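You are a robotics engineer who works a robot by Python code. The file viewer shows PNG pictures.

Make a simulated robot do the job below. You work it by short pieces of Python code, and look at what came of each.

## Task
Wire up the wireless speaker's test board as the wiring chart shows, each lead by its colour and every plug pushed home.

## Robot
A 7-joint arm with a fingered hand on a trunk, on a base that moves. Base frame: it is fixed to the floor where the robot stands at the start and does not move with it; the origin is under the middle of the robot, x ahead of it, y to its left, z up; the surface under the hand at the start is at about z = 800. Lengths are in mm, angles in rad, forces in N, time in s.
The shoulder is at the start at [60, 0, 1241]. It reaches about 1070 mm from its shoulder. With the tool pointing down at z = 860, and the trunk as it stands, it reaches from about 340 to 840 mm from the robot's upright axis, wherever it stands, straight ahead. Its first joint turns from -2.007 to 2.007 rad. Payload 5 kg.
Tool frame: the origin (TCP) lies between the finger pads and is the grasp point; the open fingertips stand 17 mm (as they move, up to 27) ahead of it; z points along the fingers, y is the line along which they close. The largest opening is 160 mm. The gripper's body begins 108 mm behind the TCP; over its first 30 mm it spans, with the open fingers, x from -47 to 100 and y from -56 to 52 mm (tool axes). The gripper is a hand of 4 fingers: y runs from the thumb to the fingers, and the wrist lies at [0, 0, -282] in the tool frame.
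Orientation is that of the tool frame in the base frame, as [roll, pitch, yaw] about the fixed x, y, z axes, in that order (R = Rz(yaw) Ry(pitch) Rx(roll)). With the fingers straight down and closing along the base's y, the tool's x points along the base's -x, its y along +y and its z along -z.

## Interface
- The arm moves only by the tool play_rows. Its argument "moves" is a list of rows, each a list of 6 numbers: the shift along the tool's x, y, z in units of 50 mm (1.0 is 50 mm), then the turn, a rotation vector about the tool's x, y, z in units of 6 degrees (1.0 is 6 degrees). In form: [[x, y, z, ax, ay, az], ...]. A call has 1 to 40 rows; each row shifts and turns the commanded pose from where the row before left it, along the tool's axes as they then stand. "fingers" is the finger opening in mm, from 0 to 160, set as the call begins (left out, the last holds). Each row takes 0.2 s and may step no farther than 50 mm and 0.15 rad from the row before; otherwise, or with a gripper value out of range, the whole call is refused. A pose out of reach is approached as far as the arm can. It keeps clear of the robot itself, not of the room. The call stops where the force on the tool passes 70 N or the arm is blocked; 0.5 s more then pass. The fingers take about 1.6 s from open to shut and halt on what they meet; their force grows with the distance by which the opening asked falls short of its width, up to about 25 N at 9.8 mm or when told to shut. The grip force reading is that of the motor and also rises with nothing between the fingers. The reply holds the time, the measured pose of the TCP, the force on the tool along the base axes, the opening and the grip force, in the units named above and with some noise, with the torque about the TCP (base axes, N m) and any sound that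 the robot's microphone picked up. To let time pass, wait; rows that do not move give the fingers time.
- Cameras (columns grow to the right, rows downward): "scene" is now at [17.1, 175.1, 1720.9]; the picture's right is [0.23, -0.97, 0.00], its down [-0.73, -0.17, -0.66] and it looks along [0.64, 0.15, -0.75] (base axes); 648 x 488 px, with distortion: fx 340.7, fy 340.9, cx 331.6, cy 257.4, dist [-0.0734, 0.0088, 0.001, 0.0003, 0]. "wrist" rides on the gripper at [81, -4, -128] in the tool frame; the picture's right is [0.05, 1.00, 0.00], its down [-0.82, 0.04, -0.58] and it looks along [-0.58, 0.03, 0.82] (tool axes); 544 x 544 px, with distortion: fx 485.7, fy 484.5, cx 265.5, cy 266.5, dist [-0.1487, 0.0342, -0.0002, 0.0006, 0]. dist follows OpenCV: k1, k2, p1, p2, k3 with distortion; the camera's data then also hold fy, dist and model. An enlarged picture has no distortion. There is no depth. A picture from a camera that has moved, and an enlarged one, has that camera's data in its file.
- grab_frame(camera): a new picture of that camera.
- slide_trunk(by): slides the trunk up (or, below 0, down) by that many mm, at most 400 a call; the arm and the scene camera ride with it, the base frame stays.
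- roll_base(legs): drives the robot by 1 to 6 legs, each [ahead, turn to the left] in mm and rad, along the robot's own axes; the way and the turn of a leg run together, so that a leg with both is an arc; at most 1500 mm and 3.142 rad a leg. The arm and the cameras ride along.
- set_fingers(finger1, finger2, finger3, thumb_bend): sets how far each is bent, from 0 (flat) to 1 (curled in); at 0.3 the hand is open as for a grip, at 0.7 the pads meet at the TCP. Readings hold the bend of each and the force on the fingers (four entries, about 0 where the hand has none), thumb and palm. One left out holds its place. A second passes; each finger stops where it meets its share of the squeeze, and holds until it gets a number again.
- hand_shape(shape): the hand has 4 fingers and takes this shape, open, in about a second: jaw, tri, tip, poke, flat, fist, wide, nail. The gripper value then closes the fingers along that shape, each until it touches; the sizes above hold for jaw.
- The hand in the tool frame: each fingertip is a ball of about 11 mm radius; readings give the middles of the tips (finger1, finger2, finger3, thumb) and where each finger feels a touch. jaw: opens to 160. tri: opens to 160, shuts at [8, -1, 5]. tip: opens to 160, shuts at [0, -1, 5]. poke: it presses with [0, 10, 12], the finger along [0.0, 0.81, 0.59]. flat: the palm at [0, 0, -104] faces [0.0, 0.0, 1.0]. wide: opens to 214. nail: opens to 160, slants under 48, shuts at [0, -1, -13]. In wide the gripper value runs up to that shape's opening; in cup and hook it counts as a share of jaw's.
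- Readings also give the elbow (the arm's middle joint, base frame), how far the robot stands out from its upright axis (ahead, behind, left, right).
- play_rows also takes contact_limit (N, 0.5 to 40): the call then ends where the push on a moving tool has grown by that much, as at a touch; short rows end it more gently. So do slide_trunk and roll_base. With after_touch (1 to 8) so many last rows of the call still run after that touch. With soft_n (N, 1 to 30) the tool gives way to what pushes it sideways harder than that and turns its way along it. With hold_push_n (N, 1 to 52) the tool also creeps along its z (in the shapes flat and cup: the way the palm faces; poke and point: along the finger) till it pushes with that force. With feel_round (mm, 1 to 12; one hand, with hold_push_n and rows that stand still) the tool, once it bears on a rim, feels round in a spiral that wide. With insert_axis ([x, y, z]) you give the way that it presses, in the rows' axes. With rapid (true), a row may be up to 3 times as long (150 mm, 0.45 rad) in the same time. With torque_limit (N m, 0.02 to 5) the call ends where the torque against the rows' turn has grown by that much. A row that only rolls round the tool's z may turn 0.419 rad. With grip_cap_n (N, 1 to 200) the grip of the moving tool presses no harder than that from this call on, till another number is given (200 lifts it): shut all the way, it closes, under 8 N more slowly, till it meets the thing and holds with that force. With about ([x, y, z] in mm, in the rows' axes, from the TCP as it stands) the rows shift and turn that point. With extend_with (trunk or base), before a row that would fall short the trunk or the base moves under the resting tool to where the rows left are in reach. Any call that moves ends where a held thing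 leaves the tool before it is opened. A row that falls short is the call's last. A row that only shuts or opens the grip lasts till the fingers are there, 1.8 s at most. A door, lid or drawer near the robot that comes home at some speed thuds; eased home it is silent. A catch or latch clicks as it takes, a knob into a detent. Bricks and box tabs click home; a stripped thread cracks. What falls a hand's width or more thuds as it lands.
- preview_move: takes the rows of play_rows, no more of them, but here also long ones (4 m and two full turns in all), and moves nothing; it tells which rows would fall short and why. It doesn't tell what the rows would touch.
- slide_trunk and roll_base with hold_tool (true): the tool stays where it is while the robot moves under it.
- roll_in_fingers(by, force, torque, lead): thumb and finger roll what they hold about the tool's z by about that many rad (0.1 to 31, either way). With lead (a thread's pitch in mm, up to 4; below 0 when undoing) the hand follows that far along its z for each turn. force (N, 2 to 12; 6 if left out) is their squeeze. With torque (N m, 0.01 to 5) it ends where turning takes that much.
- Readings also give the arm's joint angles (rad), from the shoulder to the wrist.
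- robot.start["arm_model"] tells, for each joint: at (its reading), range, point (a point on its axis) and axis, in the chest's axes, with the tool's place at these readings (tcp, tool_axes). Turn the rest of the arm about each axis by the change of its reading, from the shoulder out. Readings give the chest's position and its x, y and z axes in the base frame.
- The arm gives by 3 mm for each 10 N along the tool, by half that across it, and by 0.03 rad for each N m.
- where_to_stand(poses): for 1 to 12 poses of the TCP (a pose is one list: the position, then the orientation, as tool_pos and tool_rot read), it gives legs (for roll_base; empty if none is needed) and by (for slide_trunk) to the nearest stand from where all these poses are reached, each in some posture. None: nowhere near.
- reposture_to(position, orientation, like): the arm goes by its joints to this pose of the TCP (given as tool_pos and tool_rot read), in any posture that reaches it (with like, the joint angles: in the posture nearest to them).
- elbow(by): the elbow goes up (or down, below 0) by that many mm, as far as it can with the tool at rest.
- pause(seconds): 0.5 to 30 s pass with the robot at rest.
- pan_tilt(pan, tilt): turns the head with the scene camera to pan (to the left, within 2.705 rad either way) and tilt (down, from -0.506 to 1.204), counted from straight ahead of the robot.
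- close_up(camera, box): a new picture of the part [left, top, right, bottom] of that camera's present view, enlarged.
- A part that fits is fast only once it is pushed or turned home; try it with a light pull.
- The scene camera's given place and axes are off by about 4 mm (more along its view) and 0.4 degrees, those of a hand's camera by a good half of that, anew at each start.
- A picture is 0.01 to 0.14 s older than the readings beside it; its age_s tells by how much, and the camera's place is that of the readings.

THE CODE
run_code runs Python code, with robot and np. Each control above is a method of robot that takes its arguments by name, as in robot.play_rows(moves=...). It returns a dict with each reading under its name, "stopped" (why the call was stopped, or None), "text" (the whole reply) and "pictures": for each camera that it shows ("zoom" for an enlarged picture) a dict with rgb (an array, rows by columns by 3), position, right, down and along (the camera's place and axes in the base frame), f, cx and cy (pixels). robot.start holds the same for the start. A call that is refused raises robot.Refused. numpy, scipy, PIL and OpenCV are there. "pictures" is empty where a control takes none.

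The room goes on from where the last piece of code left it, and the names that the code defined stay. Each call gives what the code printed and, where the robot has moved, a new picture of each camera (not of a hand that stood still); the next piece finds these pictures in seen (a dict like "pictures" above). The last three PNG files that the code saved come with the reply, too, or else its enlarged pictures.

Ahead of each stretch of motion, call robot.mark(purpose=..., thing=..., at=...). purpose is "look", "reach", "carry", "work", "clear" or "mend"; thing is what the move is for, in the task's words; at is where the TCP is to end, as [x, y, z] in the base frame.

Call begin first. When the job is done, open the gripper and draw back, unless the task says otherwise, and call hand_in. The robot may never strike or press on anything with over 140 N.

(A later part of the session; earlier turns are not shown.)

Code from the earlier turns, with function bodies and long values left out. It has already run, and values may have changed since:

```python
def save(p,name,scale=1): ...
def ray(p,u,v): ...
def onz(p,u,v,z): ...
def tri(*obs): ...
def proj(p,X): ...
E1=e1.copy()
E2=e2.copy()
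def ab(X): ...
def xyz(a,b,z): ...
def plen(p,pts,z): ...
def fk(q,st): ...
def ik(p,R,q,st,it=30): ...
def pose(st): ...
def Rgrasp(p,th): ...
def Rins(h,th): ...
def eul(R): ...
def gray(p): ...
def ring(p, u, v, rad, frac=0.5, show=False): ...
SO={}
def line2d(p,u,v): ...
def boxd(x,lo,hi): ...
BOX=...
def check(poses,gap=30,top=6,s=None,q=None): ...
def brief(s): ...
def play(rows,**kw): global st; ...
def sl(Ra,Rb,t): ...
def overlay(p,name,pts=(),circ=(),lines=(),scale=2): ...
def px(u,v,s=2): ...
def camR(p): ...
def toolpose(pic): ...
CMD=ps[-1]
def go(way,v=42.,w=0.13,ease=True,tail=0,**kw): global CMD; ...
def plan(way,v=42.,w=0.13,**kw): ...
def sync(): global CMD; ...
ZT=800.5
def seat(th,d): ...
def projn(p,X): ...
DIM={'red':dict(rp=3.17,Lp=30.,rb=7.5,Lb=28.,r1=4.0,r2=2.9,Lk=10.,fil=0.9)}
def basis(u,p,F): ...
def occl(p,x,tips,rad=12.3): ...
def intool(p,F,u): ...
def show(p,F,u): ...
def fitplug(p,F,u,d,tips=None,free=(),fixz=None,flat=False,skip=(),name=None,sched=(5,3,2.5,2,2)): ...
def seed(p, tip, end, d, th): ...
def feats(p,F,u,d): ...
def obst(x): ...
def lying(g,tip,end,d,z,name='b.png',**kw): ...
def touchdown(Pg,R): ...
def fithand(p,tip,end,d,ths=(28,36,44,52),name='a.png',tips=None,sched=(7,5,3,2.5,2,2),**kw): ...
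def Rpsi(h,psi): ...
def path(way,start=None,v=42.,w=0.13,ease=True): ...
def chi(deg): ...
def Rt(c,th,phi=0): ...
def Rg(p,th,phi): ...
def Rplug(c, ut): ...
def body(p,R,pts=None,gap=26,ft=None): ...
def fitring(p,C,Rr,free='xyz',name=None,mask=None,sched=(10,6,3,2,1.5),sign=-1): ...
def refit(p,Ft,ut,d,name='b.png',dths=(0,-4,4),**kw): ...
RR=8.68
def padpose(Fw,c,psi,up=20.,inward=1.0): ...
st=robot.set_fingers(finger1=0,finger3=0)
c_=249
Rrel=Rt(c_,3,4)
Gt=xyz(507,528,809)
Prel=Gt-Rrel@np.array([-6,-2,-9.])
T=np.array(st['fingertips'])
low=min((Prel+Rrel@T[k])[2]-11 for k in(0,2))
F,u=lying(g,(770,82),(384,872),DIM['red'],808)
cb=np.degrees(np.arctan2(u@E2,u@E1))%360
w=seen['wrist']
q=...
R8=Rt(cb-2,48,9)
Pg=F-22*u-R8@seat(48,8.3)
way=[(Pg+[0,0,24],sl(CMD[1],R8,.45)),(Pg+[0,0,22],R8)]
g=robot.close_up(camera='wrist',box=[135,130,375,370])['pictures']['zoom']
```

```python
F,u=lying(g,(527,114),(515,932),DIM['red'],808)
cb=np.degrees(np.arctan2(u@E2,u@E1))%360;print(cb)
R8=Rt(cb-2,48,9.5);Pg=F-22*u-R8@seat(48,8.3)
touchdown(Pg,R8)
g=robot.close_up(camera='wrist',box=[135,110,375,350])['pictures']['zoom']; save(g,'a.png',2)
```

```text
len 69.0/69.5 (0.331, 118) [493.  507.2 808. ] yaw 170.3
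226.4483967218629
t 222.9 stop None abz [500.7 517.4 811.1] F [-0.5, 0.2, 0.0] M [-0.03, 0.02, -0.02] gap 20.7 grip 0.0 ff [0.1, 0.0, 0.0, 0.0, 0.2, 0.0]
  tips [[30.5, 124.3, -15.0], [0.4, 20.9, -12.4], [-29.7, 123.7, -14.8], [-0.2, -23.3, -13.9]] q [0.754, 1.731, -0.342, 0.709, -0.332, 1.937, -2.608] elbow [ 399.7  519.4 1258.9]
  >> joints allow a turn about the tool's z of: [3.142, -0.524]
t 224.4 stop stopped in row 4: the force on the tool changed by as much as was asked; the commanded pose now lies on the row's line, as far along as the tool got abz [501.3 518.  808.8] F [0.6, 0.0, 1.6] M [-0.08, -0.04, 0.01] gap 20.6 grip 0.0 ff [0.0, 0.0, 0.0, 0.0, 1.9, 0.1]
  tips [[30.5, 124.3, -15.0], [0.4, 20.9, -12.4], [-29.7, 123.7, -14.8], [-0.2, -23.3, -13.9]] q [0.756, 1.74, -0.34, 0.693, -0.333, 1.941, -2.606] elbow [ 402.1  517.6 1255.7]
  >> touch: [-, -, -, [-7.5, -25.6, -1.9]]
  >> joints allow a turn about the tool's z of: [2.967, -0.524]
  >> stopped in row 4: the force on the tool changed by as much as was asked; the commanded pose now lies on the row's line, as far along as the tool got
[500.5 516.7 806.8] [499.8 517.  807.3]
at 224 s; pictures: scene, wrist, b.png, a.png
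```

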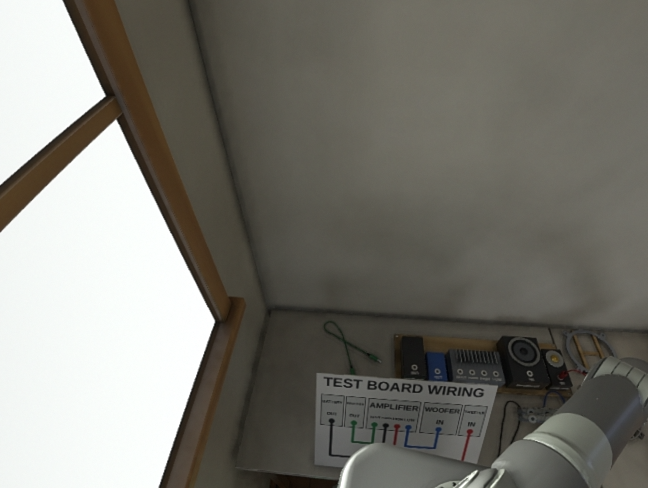

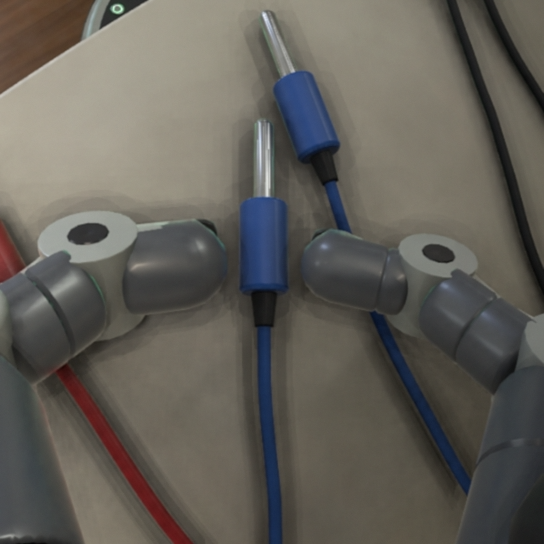

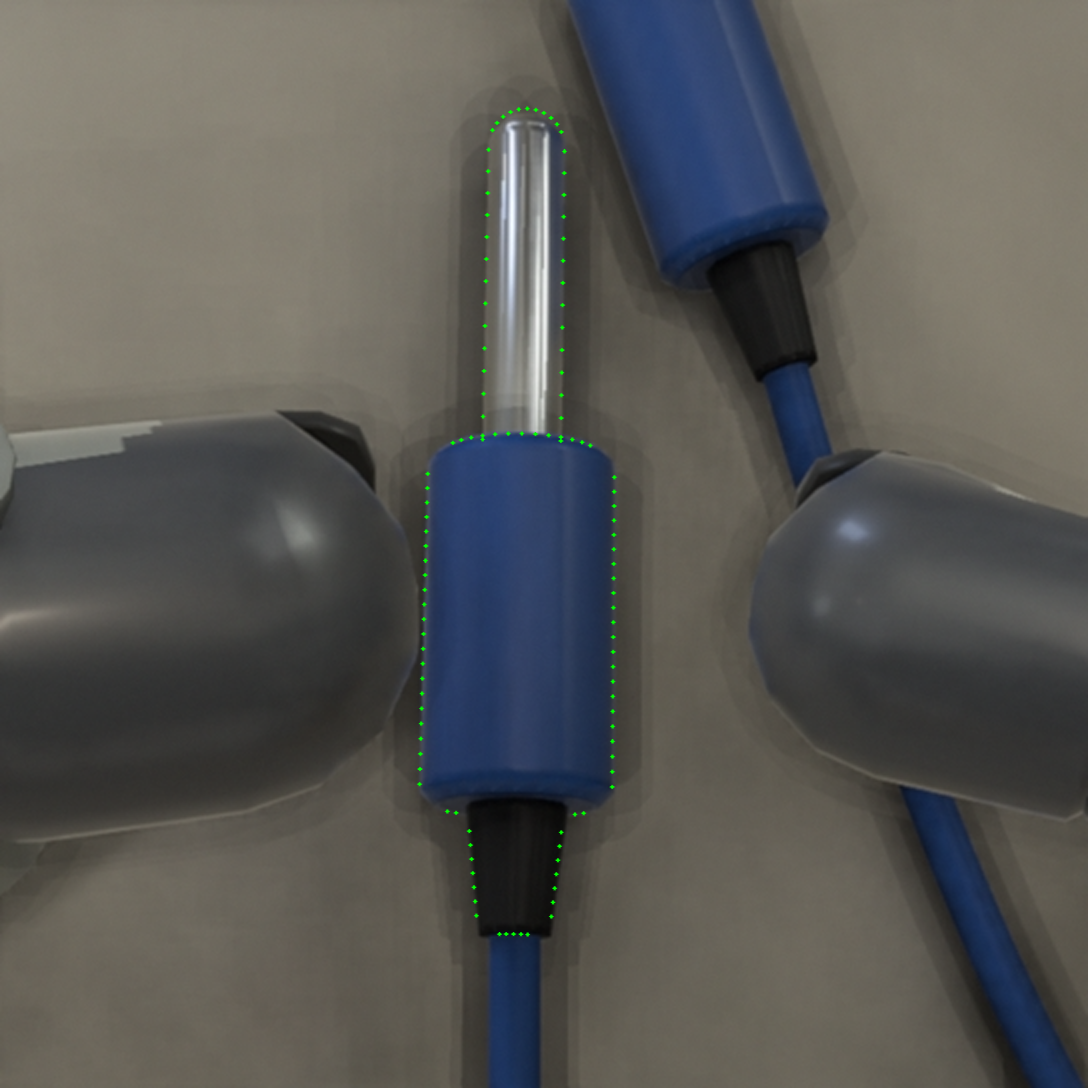

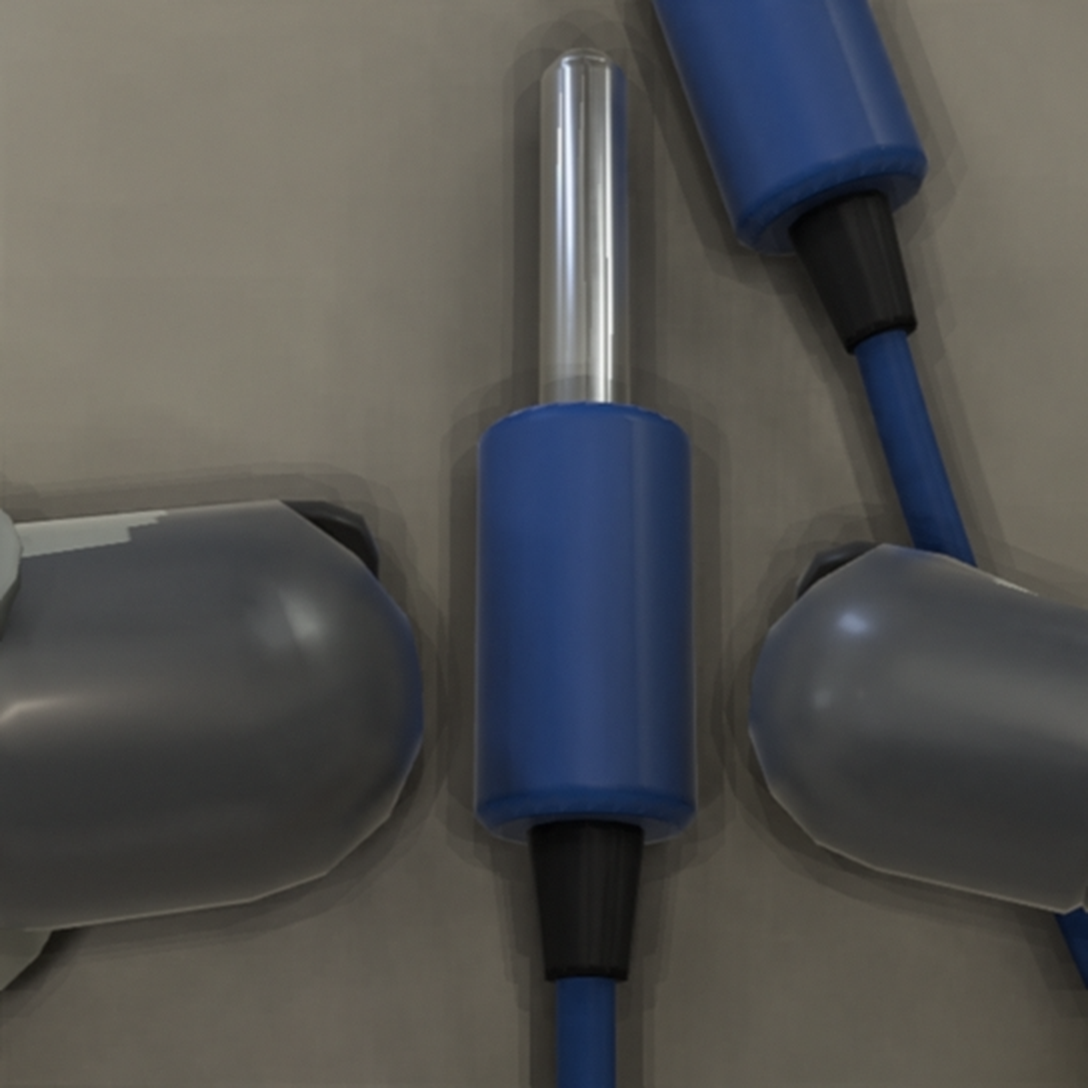

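```python
for n,v in dict(WOOFER=(461.8,724.5,869.3),LOW=(365,724.5,852),HIGH=(328.6,724.5,852),POWER=(292.5,724.5,851.5),INPUT=(256.5,724.5,851),RECEIVER=(190.5,724.5,840.5),BATTERY=(118,724.5,857.5)).items():SO[n]=xyz(*v)
play([[0]*6]*1,fingers=0,grip_cap_n=6)
sync();P8=CMD[0].copy();FT=(95,4)
robot.mark(purpose='carry',thing='blue lead, first plug, to WOOFER IN',at=list(SO['WOOFER']+[0,0,35]))
way=[(P8+[0,0,14],R8),(xyz(500,528,862),Rt(222,36,6)),(xyz(492,575,920),Rt(205,5,0))]
plan(way,v=16,w=0.1,gap=10)
if min(st['finger forces'][1],st['finger forces'][4])>1.5:
    go(way,v=16,w=0.1,fingers=0,grip_cap_n=16)
g=robot.close_up(camera='wrist',box=[135,95,375,335])['pictures']['zoom']; save(g,'a.png',2)
```

```text
t 225.7 stop None abz [500.4 517.8 808.4] F [0.6, 0.9, 2.1] M [0.24, -0.09, 0.0] gap 6.7 grip 5.0 ff [0.1, 3.8, 0.0, 0.1, 3.8, 0.1]
  tips [[30.6, 115.6, -7.7], [-0.2, 13.6, -12.6], [-29.8, 118.3, -8.2], [0.2, -17.5, -14.4]] q [0.757, 1.74, -0.339, 0.693, -0.333, 1.943, -2.611] elbow [ 400.8  519.  1255.3]
  >> mean force: [0.06, 0.19, 1.16]
  >> touch: [-, [-5.0, 6.0, -4.3], -, [-1.9, -8.4, -4.4]]
  >> joints allow a turn about the tool's z of: [2.967, -0.524]
12 rows; ikerr 0.0001 q [0.55, 0.97, -0.33, 1.86, 0.47, 0.59, -2.05] elbow [ 324.9  550.8 1545.7]
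   [((-4.3, 0), ('f3', 'table')), ((6.9, 0), ('thm', 'table')), ((10.4, 0), ('th', 'table')), ((14.6, 0), ('f2', 'table')), ((21.3, 0), ('thk', 'table')), ((25.8, 0), ('f2m', 'table'))]
t 229.0 stop None abz [493.9 572.3 918.6] F [0.1, -0.9, -0.8] M [0.01, 0.0, 0.01] gap 3.2 grip 7.0 ff [0.0, 11.6, 0.1, 0.1, 11.6, 0.0]
  tips [[29.3, 95.0, 3.7], [0.2, 13.3, -10.6], [-30.9, 93.6, 5.3], [0.2, -16.5, -13.4]] q [0.539, 0.969, -0.335, 1.861, 0.464, 0.593, -2.035] elbow [ 321.1  550.1 1543.3]
  >> touch: [-, [-4.0, 7.0, -1.4], -, [-2.1, -9.2, -2.5]]
  >> joints allow a turn about the tool's z of: [5.934, -2.094]
at 229 s; pictures: scene, wrist, a.png
```

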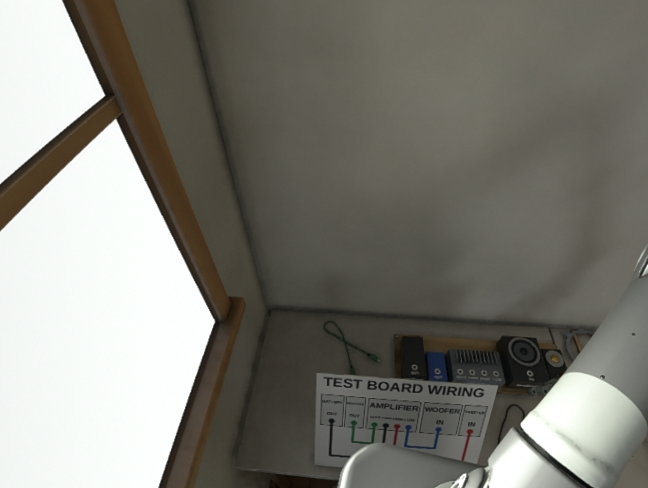

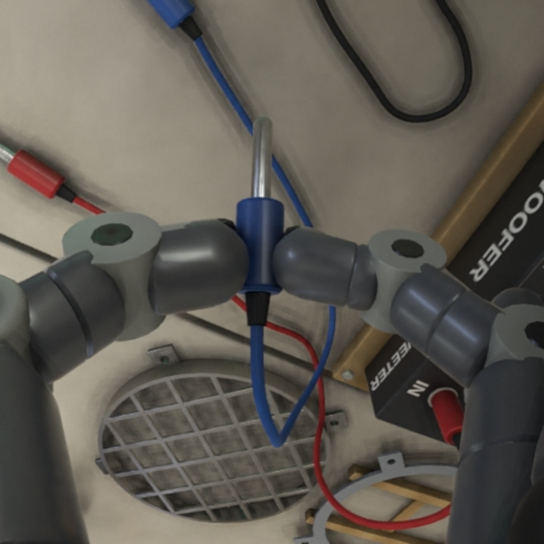

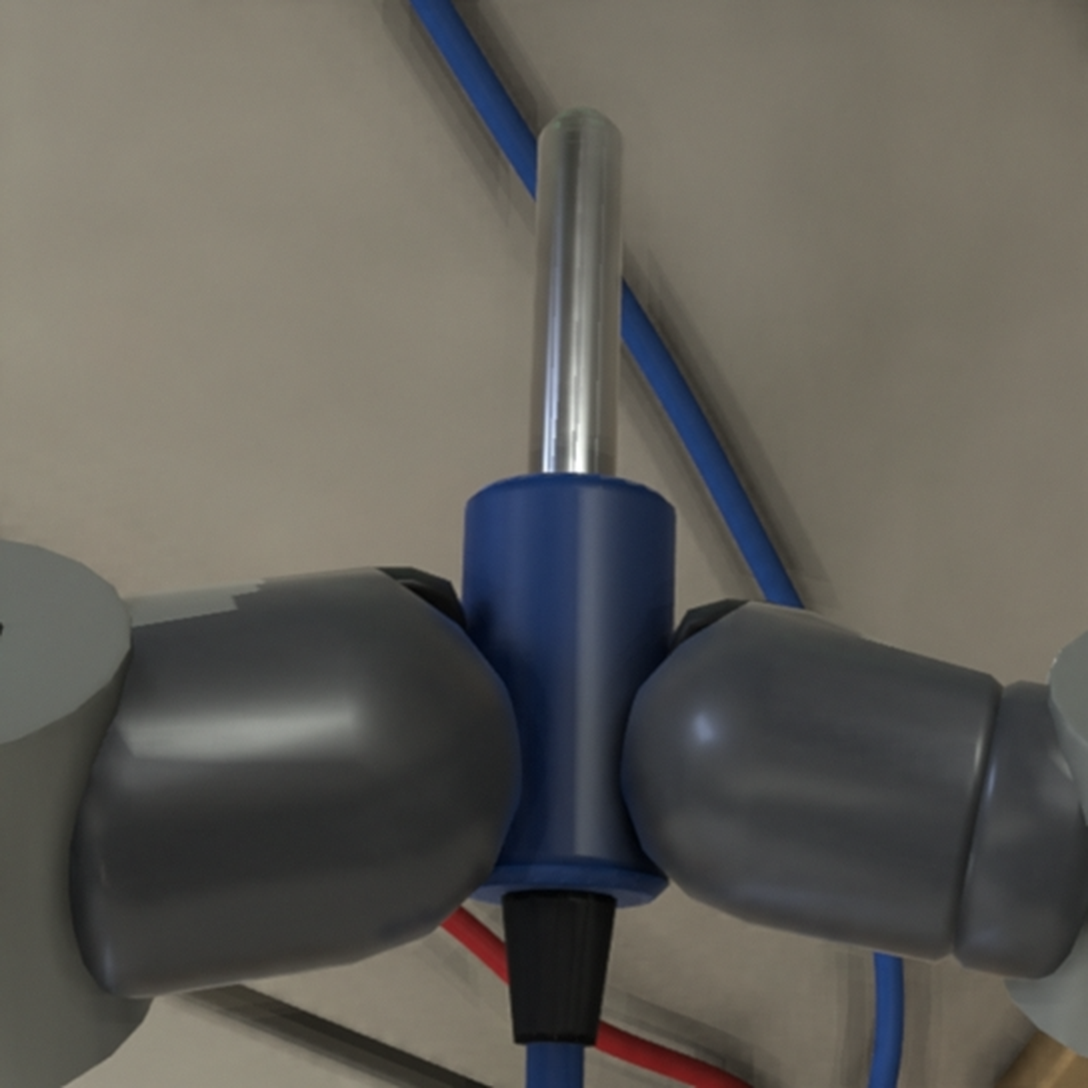

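```python
Ft,ut=fithand(g,(580,108),(556,1042),DIM['red'],ths=(44,50),name='b.png',sched=(5,3,2.5,2,2))
BOX['redT']=((553,712,850),(650,733,935))
sync();RT=Rplug(155,ut);Ph=SO['WOOFER']-RT@Ft
way=[(xyz(478,660,968),Rt(178,-20)),(Ph+[0,0,30.6+17],RT)]
FT=(95,4);q=plan(way,v=18,w=0.1,gap=10,top=8)
for dz in (20,10): check([(Ph+[0,0,dz],RT)],q=q,gap=10)
FT=None
for dz in (10,): check([(Ph+[0,0,dz],RT)],q=q,gap=22)
for c_,psi in ((150,28),(140,28)):
    Pp,Rp=padpose(SO['WOOFER'],c_,psi);check([(Pp,Rp)],q=q,gap=12)
print(ab(Ph))
```

```text
44 (0.378, 89)  tool F [8.31, -2.29, 9.86] theta 46.2 yaw -0.5 | world [484.8 567.2 909.3] u [-67.8 -33.1 -65.7]
50 (0.442, 83)  tool F [8.61, -2.28, 9.49] theta 47.0 yaw -0.5 | world [484.5 567.1 909.6] u [-66.9 -32.7 -66.7]
14 rows; ikerr 0.0001 q [-0.6, 1.67, -1.13, 1.65, 0.68, 0.83, -0.5] elbow [ -39.   655.4 1301.6]
   [((20.0, 13), ('f1', 'woofer')), ((34.8, 0), ('f3', 'woofer')), ((47.2, 4), ('f3', 'redT')), ((51.5, 13), ('f1', 'tweeter')), ((51.6, 13), ('f2', 'woofer')), ((52.7, 13), ('th', 'woofer')), ((53.2, 13), ('thm', 'woofer')), ((60.1, 13), ('f2m', 'woofer'))]
1 rows; ikerr 0.0 q [-0.59, 1.72, -1.11, 1.61, 0.7, 0.82, -0.46] elbow [ -33.8  653.9 1282.3]
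   [((-7.6, 0), ('f1', 'woofer')), ((24.0, 0), ('f2', 'woofer')), ((25.1, 0), ('th', 'woofer')), ((25.7, 0), ('thm', 'woofer')), ((32.5, 0), ('f2m', 'woofer')), ((34.2, 0), ('f3', 'woofer'))]
1 rows; ikerr 0.0 q [-0.59, 1.74, -1.11, 1.59, 0.71, 0.82, -0.45] elbow [ -31.8  653.1 1275.3]
   [((-17.6, 0), ('f1', 'woofer')), ((14.0, 0), ('f2', 'woofer')), ((15.1, 0), ('th', 'woofer')), ((15.7, 0), ('thm', 'woofer')), ((22.5, 0), ('f2m', 'woofer')), ((24.3, 0), ('f3', 'woofer'))]
1 rows; ikerr 0.0 q [-0.59, 1.74, -1.11, 1.59, 0.71, 0.82, -0.45] elbow [ -31.8  653.1 1275.3]
   [((-0.2, 0), ('f1', 'woofer')), ((14.0, 0), ('f2', 'woofer')), ((15.1, 0), ('th', 'woofer')), ((16.6, 0), ('thm', 'woofer')), ((18.5, 0), ('f1n', 'woofer')), ((22.6, 0), ('f2m', 'woofer'))]
1 rows; ikerr 0.0 q [-0.37, 1.54, -0.98, 1.6, 0.82, 0.78, -0.67] elbow [  43.8  680.9 1345.9]
   [((-8.8, 0), ('f1', 'woofer')), ((1.2, 0), ('f2', 'woofer')), ((2.9, 0), ('th', 'woofer')), ((5.5, 0), ('thm', 'woofer')), ((8.1, 0), ('f1n', 'woofer')), ((11.6, 0), ('f2m', 'woofer'))]
1 rows; ikerr 0.0 q [-0.36, 1.59, -1.04, 1.52, 0.76, 0.96, -0.53] elbow [  50.4  680.8 1326.9]
   [((-7.2, 0), ('f1', 'woofer')), ((1.2, 0), ('f2', 'woofer')), ((2.9, 0), ('th', 'woofer')), ((4.3, 0), ('thm', 'woofer')), ((8.5, 0), ('f1n', 'woofer')), ((11.6, 0), ('f2m', 'woofer'))]
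[462.  726.8 882.2]
at 229 s; pictures: b.png
```

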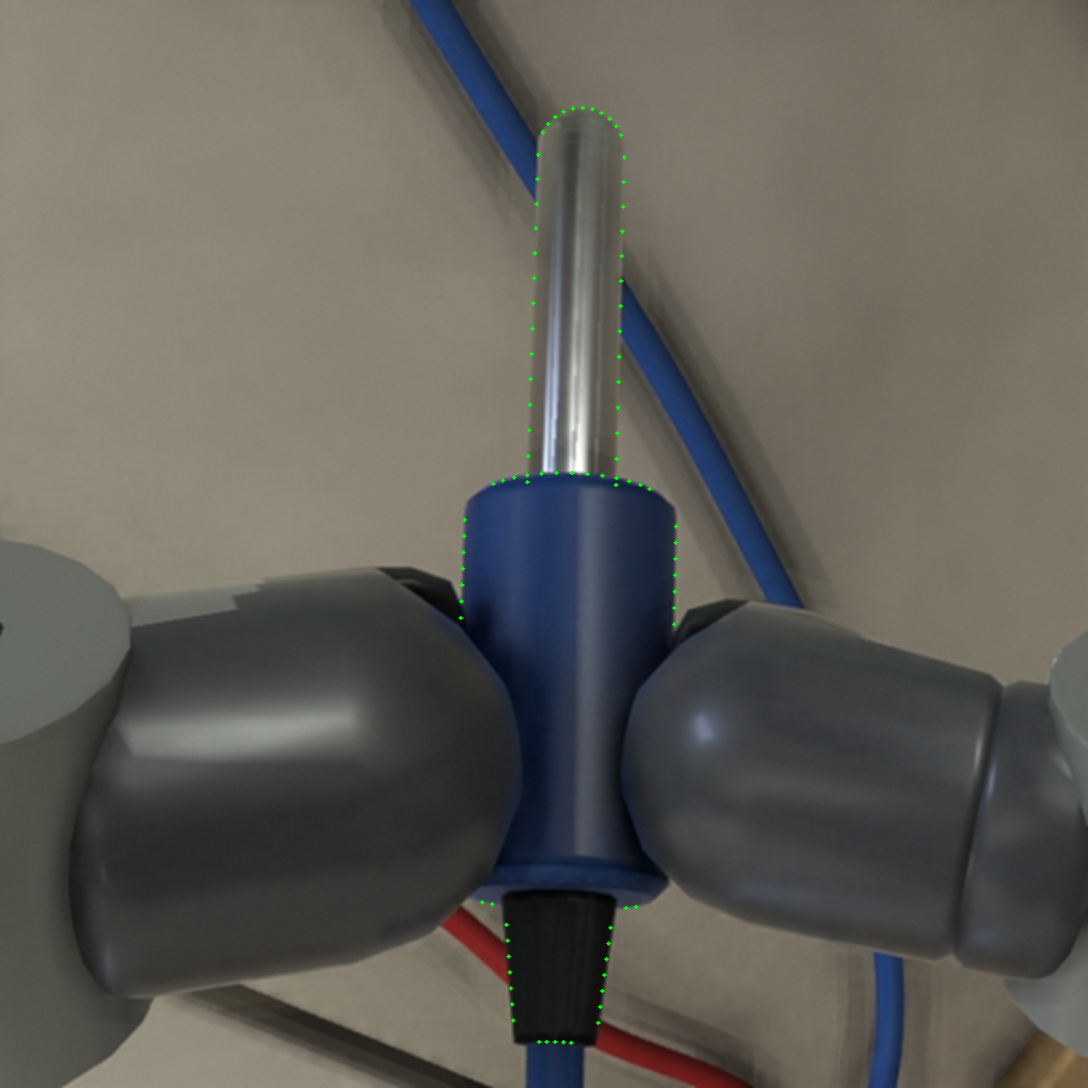

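```python
st=robot.set_fingers(finger1=0,finger3=0);brief(st)
sync()
go(way,v=18,w=0.1)
g=robot.close_up(camera='wrist',box=[130,25,410,305])['pictures']['zoom'];save(g,'a.png',2)
```

```text
t 230.1 stop None abz [493.6 572.4 918.5] F [-0.2, -0.3, 0.1] M [0.02, 0.0, 0.01] gap 123.9 grip 7.4 ff [0.0, 7.3, 0.0, 0.1, 7.4, 0.1]
  tips [[29.8, 119.0, -10.3], [0.2, 13.3, -10.6], [-29.2, 118.4, -10.0], [0.2, -16.5, -13.4]] q [0.539, 0.97, -0.335, 1.861, 0.464, 0.595, -2.037] elbow [ 321.1  550.1 1543.3]
  >> mean force: [0.15, -0.01, -0.36]
  >> touch: [-, [-4.0, 6.9, -1.4], -, [-3.1, -8.5, -1.4]]
t 233.3 stop None abz [463.4 728.9 931.6] F [0.4, -0.5, 0.2] M [-0.04, 0.0, -0.02] gap 126.2 grip 7.5 ff [0.0, 7.0, 0.1, 0.0, 7.0, 0.0]
  tips [[29.8, 121.0, -12.2], [0.2, 13.3, -10.6], [-29.9, 120.8, -12.2], [0.2, -16.5, -13.4]] q [-0.599, 1.67, -1.129, 1.641, 0.677, 0.826, -0.489] elbow [ -37.2  651.3 1304. ]
  >> touch: [-, [-2.8, 5.4, -2.0], -, [-3.6, -8.6, -2.0]]
  >> joints allow a turn about the tool's z of: [1.222, -3.665]
at 234 s; pictures: scene, wrist, a.png
```

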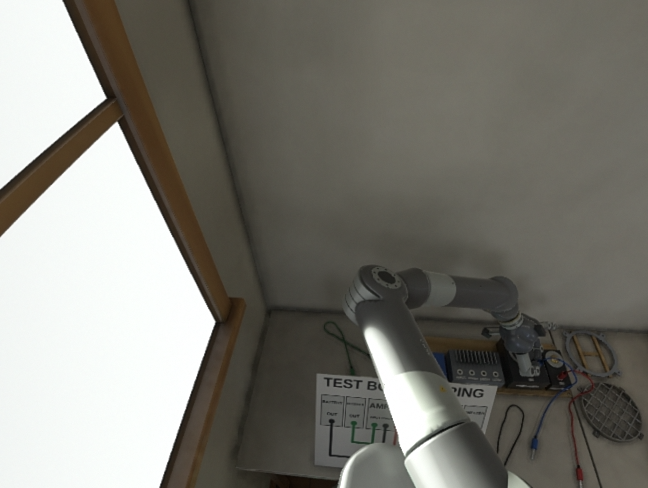

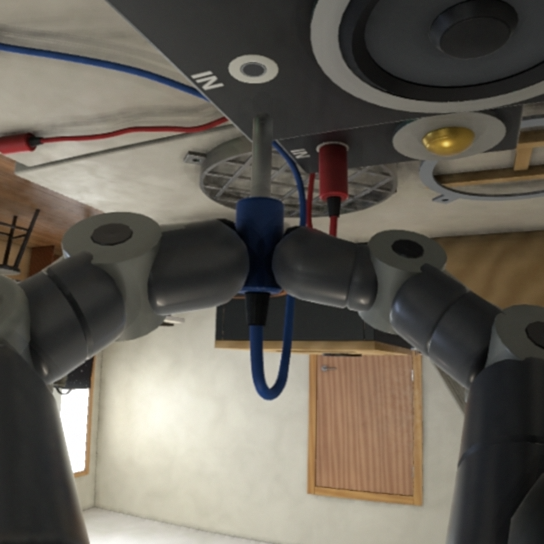

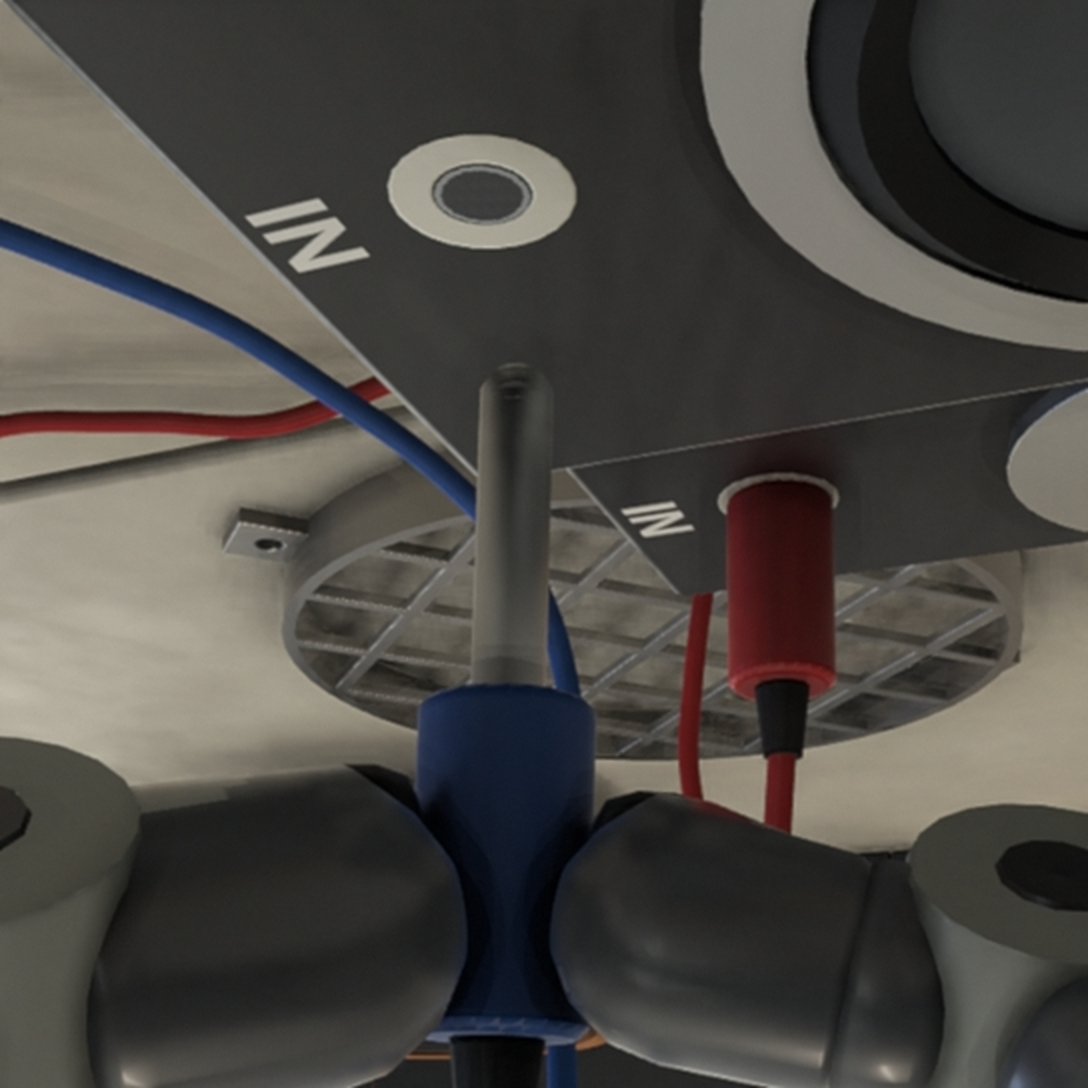

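```python
def locate(g,C,Lp,Ft,ut,Rr=None):
    C0=onz(g,*C,z0) if False else C
    C,_,e=fitring(g,C0,Rr or RR,name='b.png',sched=(16,10,6,3,2,1.5));pc,Rc=toolpose(g);tipw=pc+Rc@(Ft+Lp*ut)
    print('ring',ab(C),e,'tip',ab(tipw),'diff',ab(C-tipw),'axis',ab(Rc@ut*100));return C,tipw
Ft0,ut0=Ft.copy(),ut.copy()
Ft,ut=refit(g,Ft,ut,DIM['red'],dths=(0,-2,2))
C,tipw=locate(g,onz(g,*px(482,191),869.3),30.6,Ft,ut)
pc,Rc=toolpose(g);print('old in-hand tip',ab(pc+Rc@(Ft0+30.6*ut0)))
```

```text
0 (0.467, 72)  tool F [7.84, -2.39, 10.86] theta 46.6 yaw -0.6 | world [463.4 725.1 917.7] u [   0.8   -0.5 -100. ]
-2 (0.396, 72)  tool F [9.12, -2.4, 9.18] theta 42.6 yaw -0.7 | world [461.5 726.  918. ] u [ -5.6   2.3 -99.8]
2 (0.519, 72)  tool F [7.51, -2.36, 11.29] theta 47.8 yaw -0.4 | world [463.9 724.9 917.6] u [   2.9   -0.9 -100. ]
ring [461.5 721.9 868.6] (0.17, 120) tip [459.8 726.7 887.5] diff [  1.8  -4.8 -18.8] axis [ -5.6   2.3 -99.8]
old in-hand tip [462.5 725.6 887.5]
at 234 s; pictures: b.png
```

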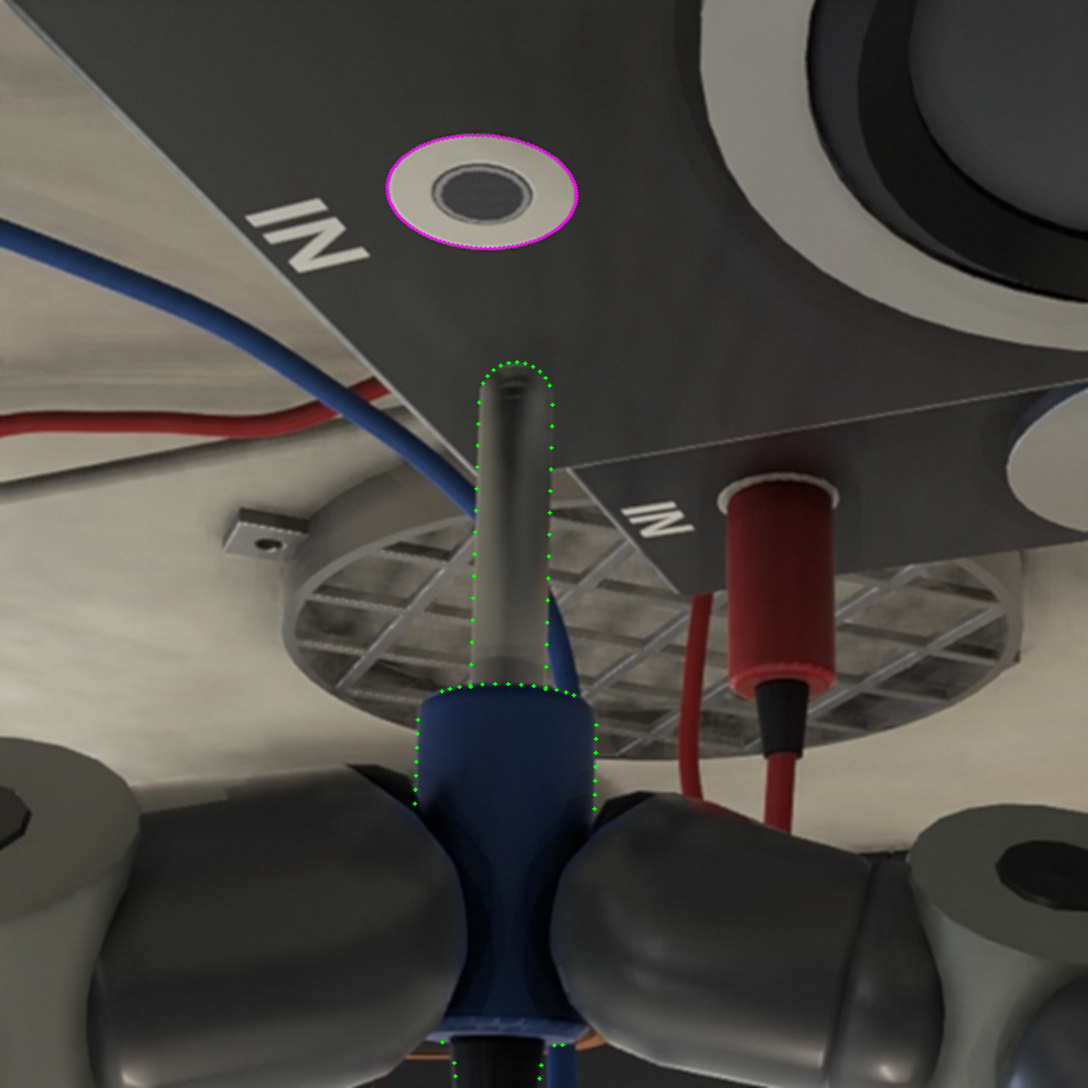

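```python
g2=robot.close_up(camera='wrist',box=[135,95,375,335])['pictures']['zoom']
Ft,ut=refit(g2,Ft0,ut0,DIM['red'],dths=(0,-1.5,1.5,-3))
pc,Rc=toolpose(g2);print('tip',ab(pc+Rc@(Ft+30.6*ut)))
```

```text
0 (0.496, 89)  tool F [8.33, -2.41, 9.97] theta 46.1 yaw -0.7 | world [462.5 725.5 918. ] u [  -0.1   -0.2 -100. ]
-1.5 (0.333, 87)  tool F [8.98, -2.4, 9.44] theta 42.8 yaw -0.6 | world [461.8 725.8 917.9] u [ -5.4   2.3 -99.8]
1.5 (0.486, 89)  tool F [8.34, -2.41, 9.97] theta 46.1 yaw -0.7 | world [462.5 725.5 918. ] u [  -0.1   -0.2 -100. ]
-3 (0.336, 87)  tool F [8.98, -2.4, 9.44] theta 42.8 yaw -0.6 | world [461.8 725.8 917.9] u [ -5.4   2.3 -99.8]
tip [460.1 726.6 887.4]
at 234 s; pictures: b.png
```

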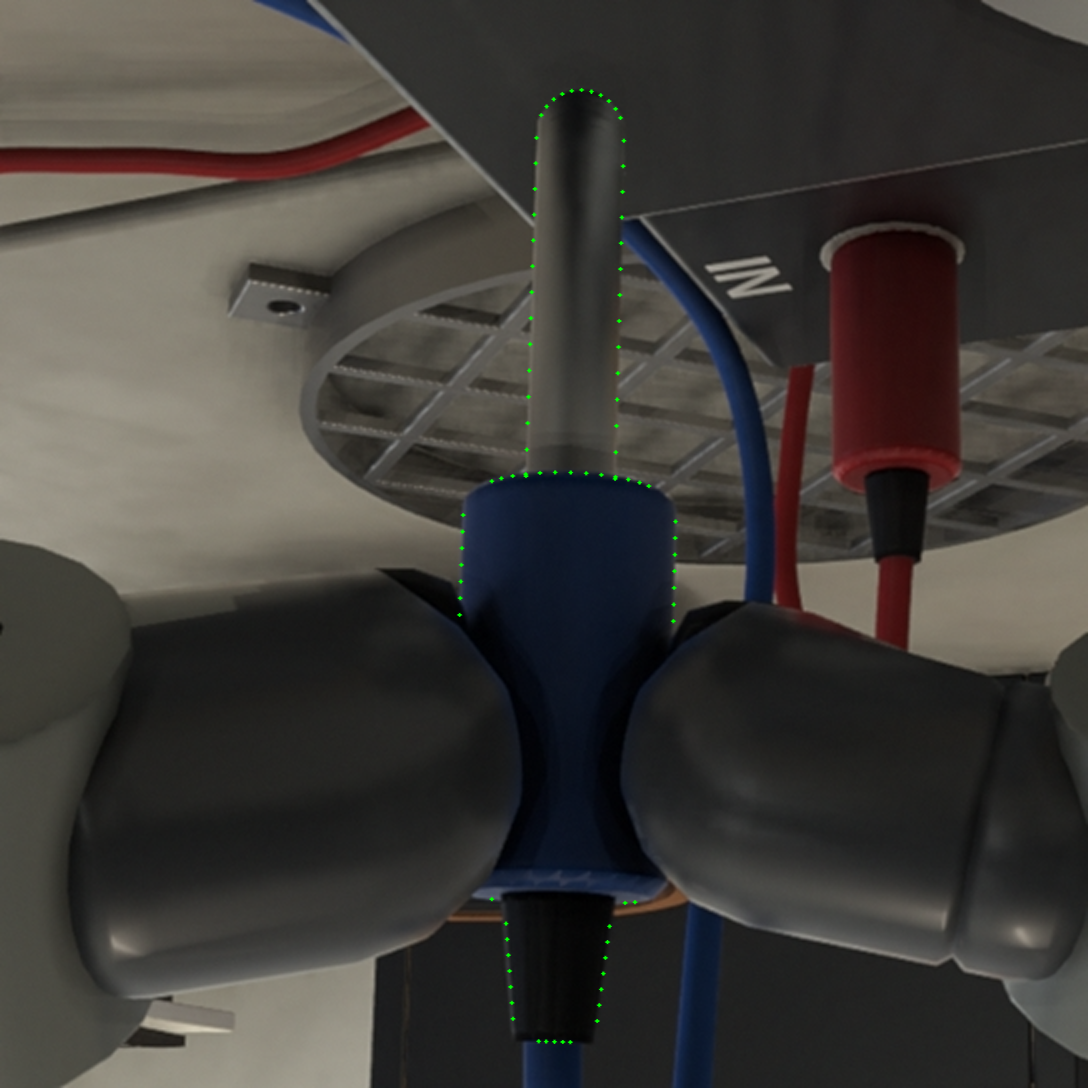

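```python
SO['WOOFER']=C.copy()
def hover(C,c_,Ft,ut,d,h=4.5,v=8):
    sync();RT=Rplug(c_,ut);go([(C-RT@Ft+[0,0,d['Lp']+h],RT)],v=v,tail=1)
    g=robot.close_up(camera='wrist',box=[125,70,395,340])['pictures']['zoom']
    Ft,ut=refit(g,Ft,ut,d,dths=(0,-2,2))
    C,tipw=locate(g,C,d['Lp'],Ft,ut)
    return g,Ft,ut,C,tipw
g,Ft,ut,C,tipw=hover(C,155,Ft,ut,DIM['red'])
```

```text
t 234.8 stop None abz [460.9 724.4 915.6] F [-0.6, -0.7, 0.1] M [-0.02, -0.04, 0.01] gap 126.2 grip 7.1 ff [0.0, 7.0, 0.0, 0.0, 7.0, 0.0]
  tips [[29.8, 121.0, -12.2], [0.2, 13.3, -10.6], [-29.9, 120.8, -12.2], [0.2, -16.5, -13.4]] q [-0.628, 1.747, -1.138, 1.607, 0.654, 0.848, -0.408] elbow [ -46.2  647.8 1273.7]
  >> touch: [-, [-3.3, 5.1, -1.8], -, [-2.9, -8.5, -2.6]]
  >> joints allow a turn about the tool's z of: [0.698, -3.665]
0 (0.307, 87)  tool F [8.96, -2.41, 9.45] theta 42.6 yaw -0.6 | world [459.9 721.3 903.7] u [  -0.2    0.4 -100. ]
-2 (0.305, 87)  tool F [8.96, -2.41, 9.45] theta 42.6 yaw -0.6 | world [459.9 721.3 903.7] u [  -0.2    0.4 -100. ]
2 (0.307, 87)  tool F [8.96, -2.41, 9.45] theta 42.6 yaw -0.6 | world [459.9 721.3 903.7] u [  -0.2    0.4 -100. ]
ring [461.  721.1 869.2] (0.14, 111) tip [459.8 721.4 873.1] diff [ 1.2 -0.3 -3.8] axis [  -0.2    0.4 -100. ]
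at 235 s; pictures: scene, wrist, b.png
```

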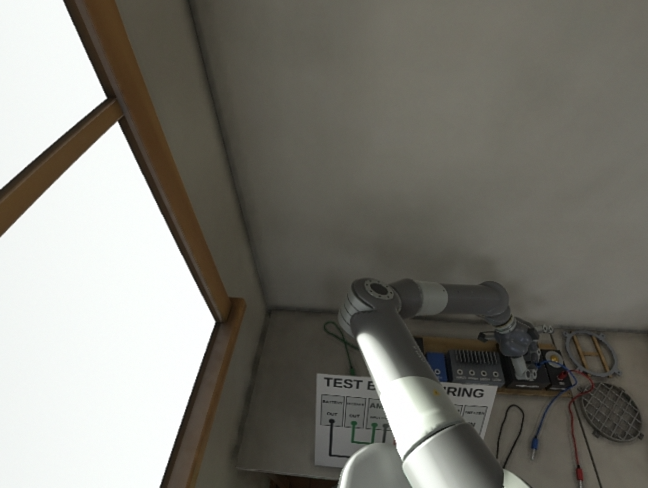

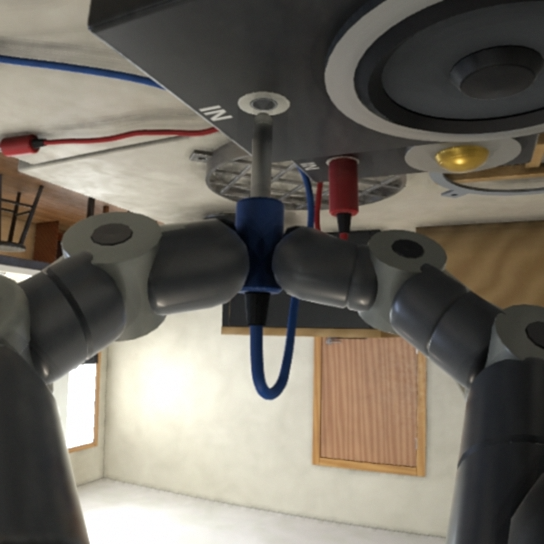

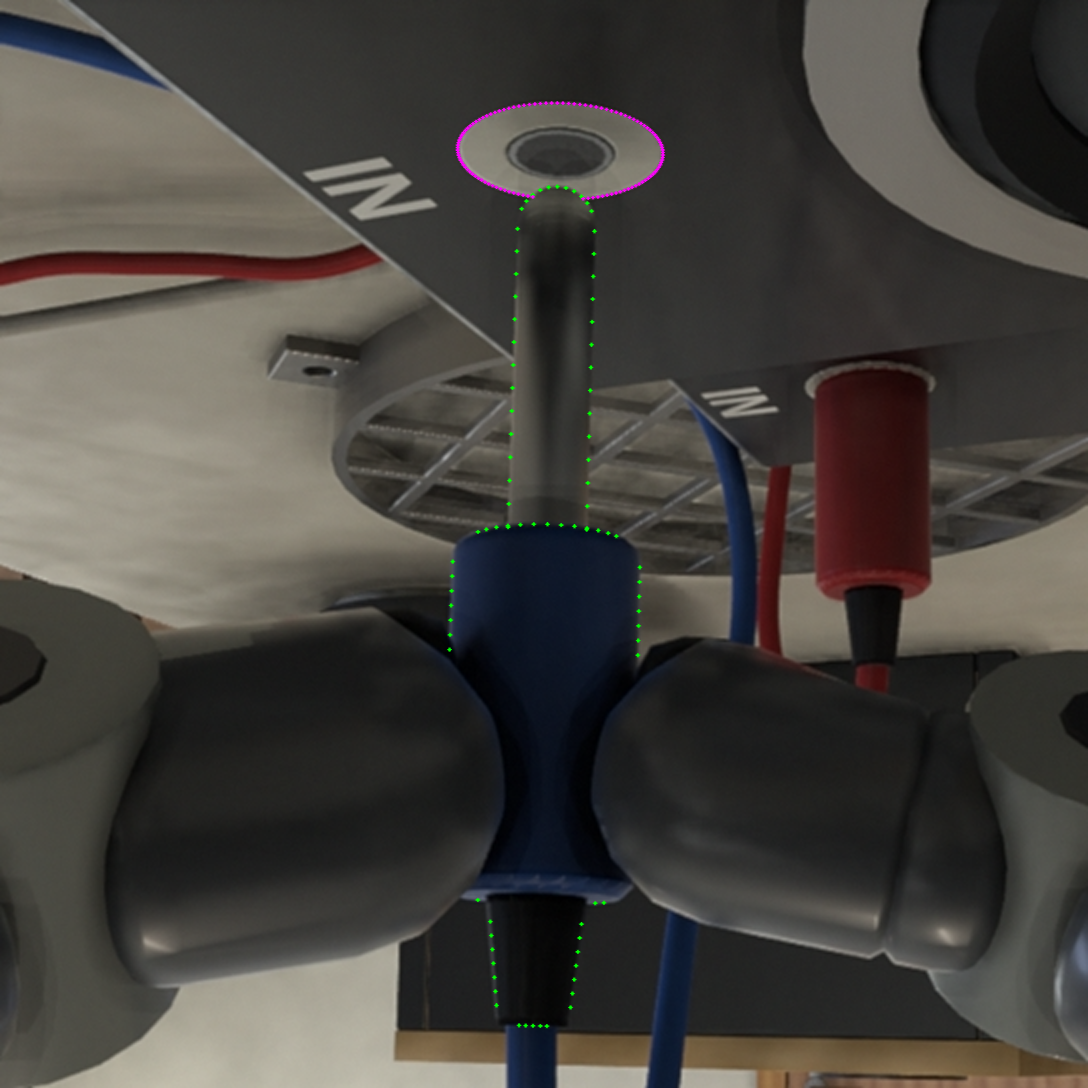

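```python
def feed(C,tipw,depth,lim=3,v=1.7):
    sync();P0=CMD[0]+(C-tipw)*[1,1,0];h=tipw[2]-C[2]
    go([(P0+[0,0,-min(2,h/2)],CMD[1]),(P0+[0,0,-h-depth],CMD[1])],v=v,ease=False,contact_limit=lim)
    g=robot.close_up(camera='wrist',box=[125,70,395,340])['pictures']['zoom'];save(g,'a.png',1)
    print('went',ab(sync()[0]-P0),'depth',round(P0[2]-CMD[0][2]-h,1));return g
robot.mark(purpose='work',thing='blue lead, first plug, into WOOFER IN',at=list(CMD[0]+[0,0,-23]))
g=feed(C,tipw,19)
```

```text
t 237.7 stop stopped in row 12: the force on the tool changed by as much as was asked; the commanded pose now lies on the row's line, as far along as the tool got abz [462.5 724.1 900.2] F [-0.6, 0.1, -1.1] M [0.02, 0.0, 0.0] gap 126.2 grip 7.7 ff [0.0, 6.9, 0.1, 0.1, 7.4, 0.0]
  tips [[29.8, 121.0, -12.2], [0.2, 13.3, -10.6], [-29.9, 120.8, -12.2], [0.2, -16.5, -13.4]] q [-0.616, 1.772, -1.127, 1.578, 0.656, 0.845, -0.387] elbow [ -39.4  647.  1263.4]
  >> touch: [-, [-3.1, 6.3, -1.9], -, [-2.2, -9.0, -2.6]]
  >> joints allow a turn about the tool's z of: [0.698, -3.665]
  >> stopped in row 12: the force on the tool changed by as much as was asked; the commanded pose now lies on the row's line, as far along as the tool got
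went [  1.3   0.6 -15.6] depth 11.7
at 238 s; pictures: scene, wrist, a.png
```

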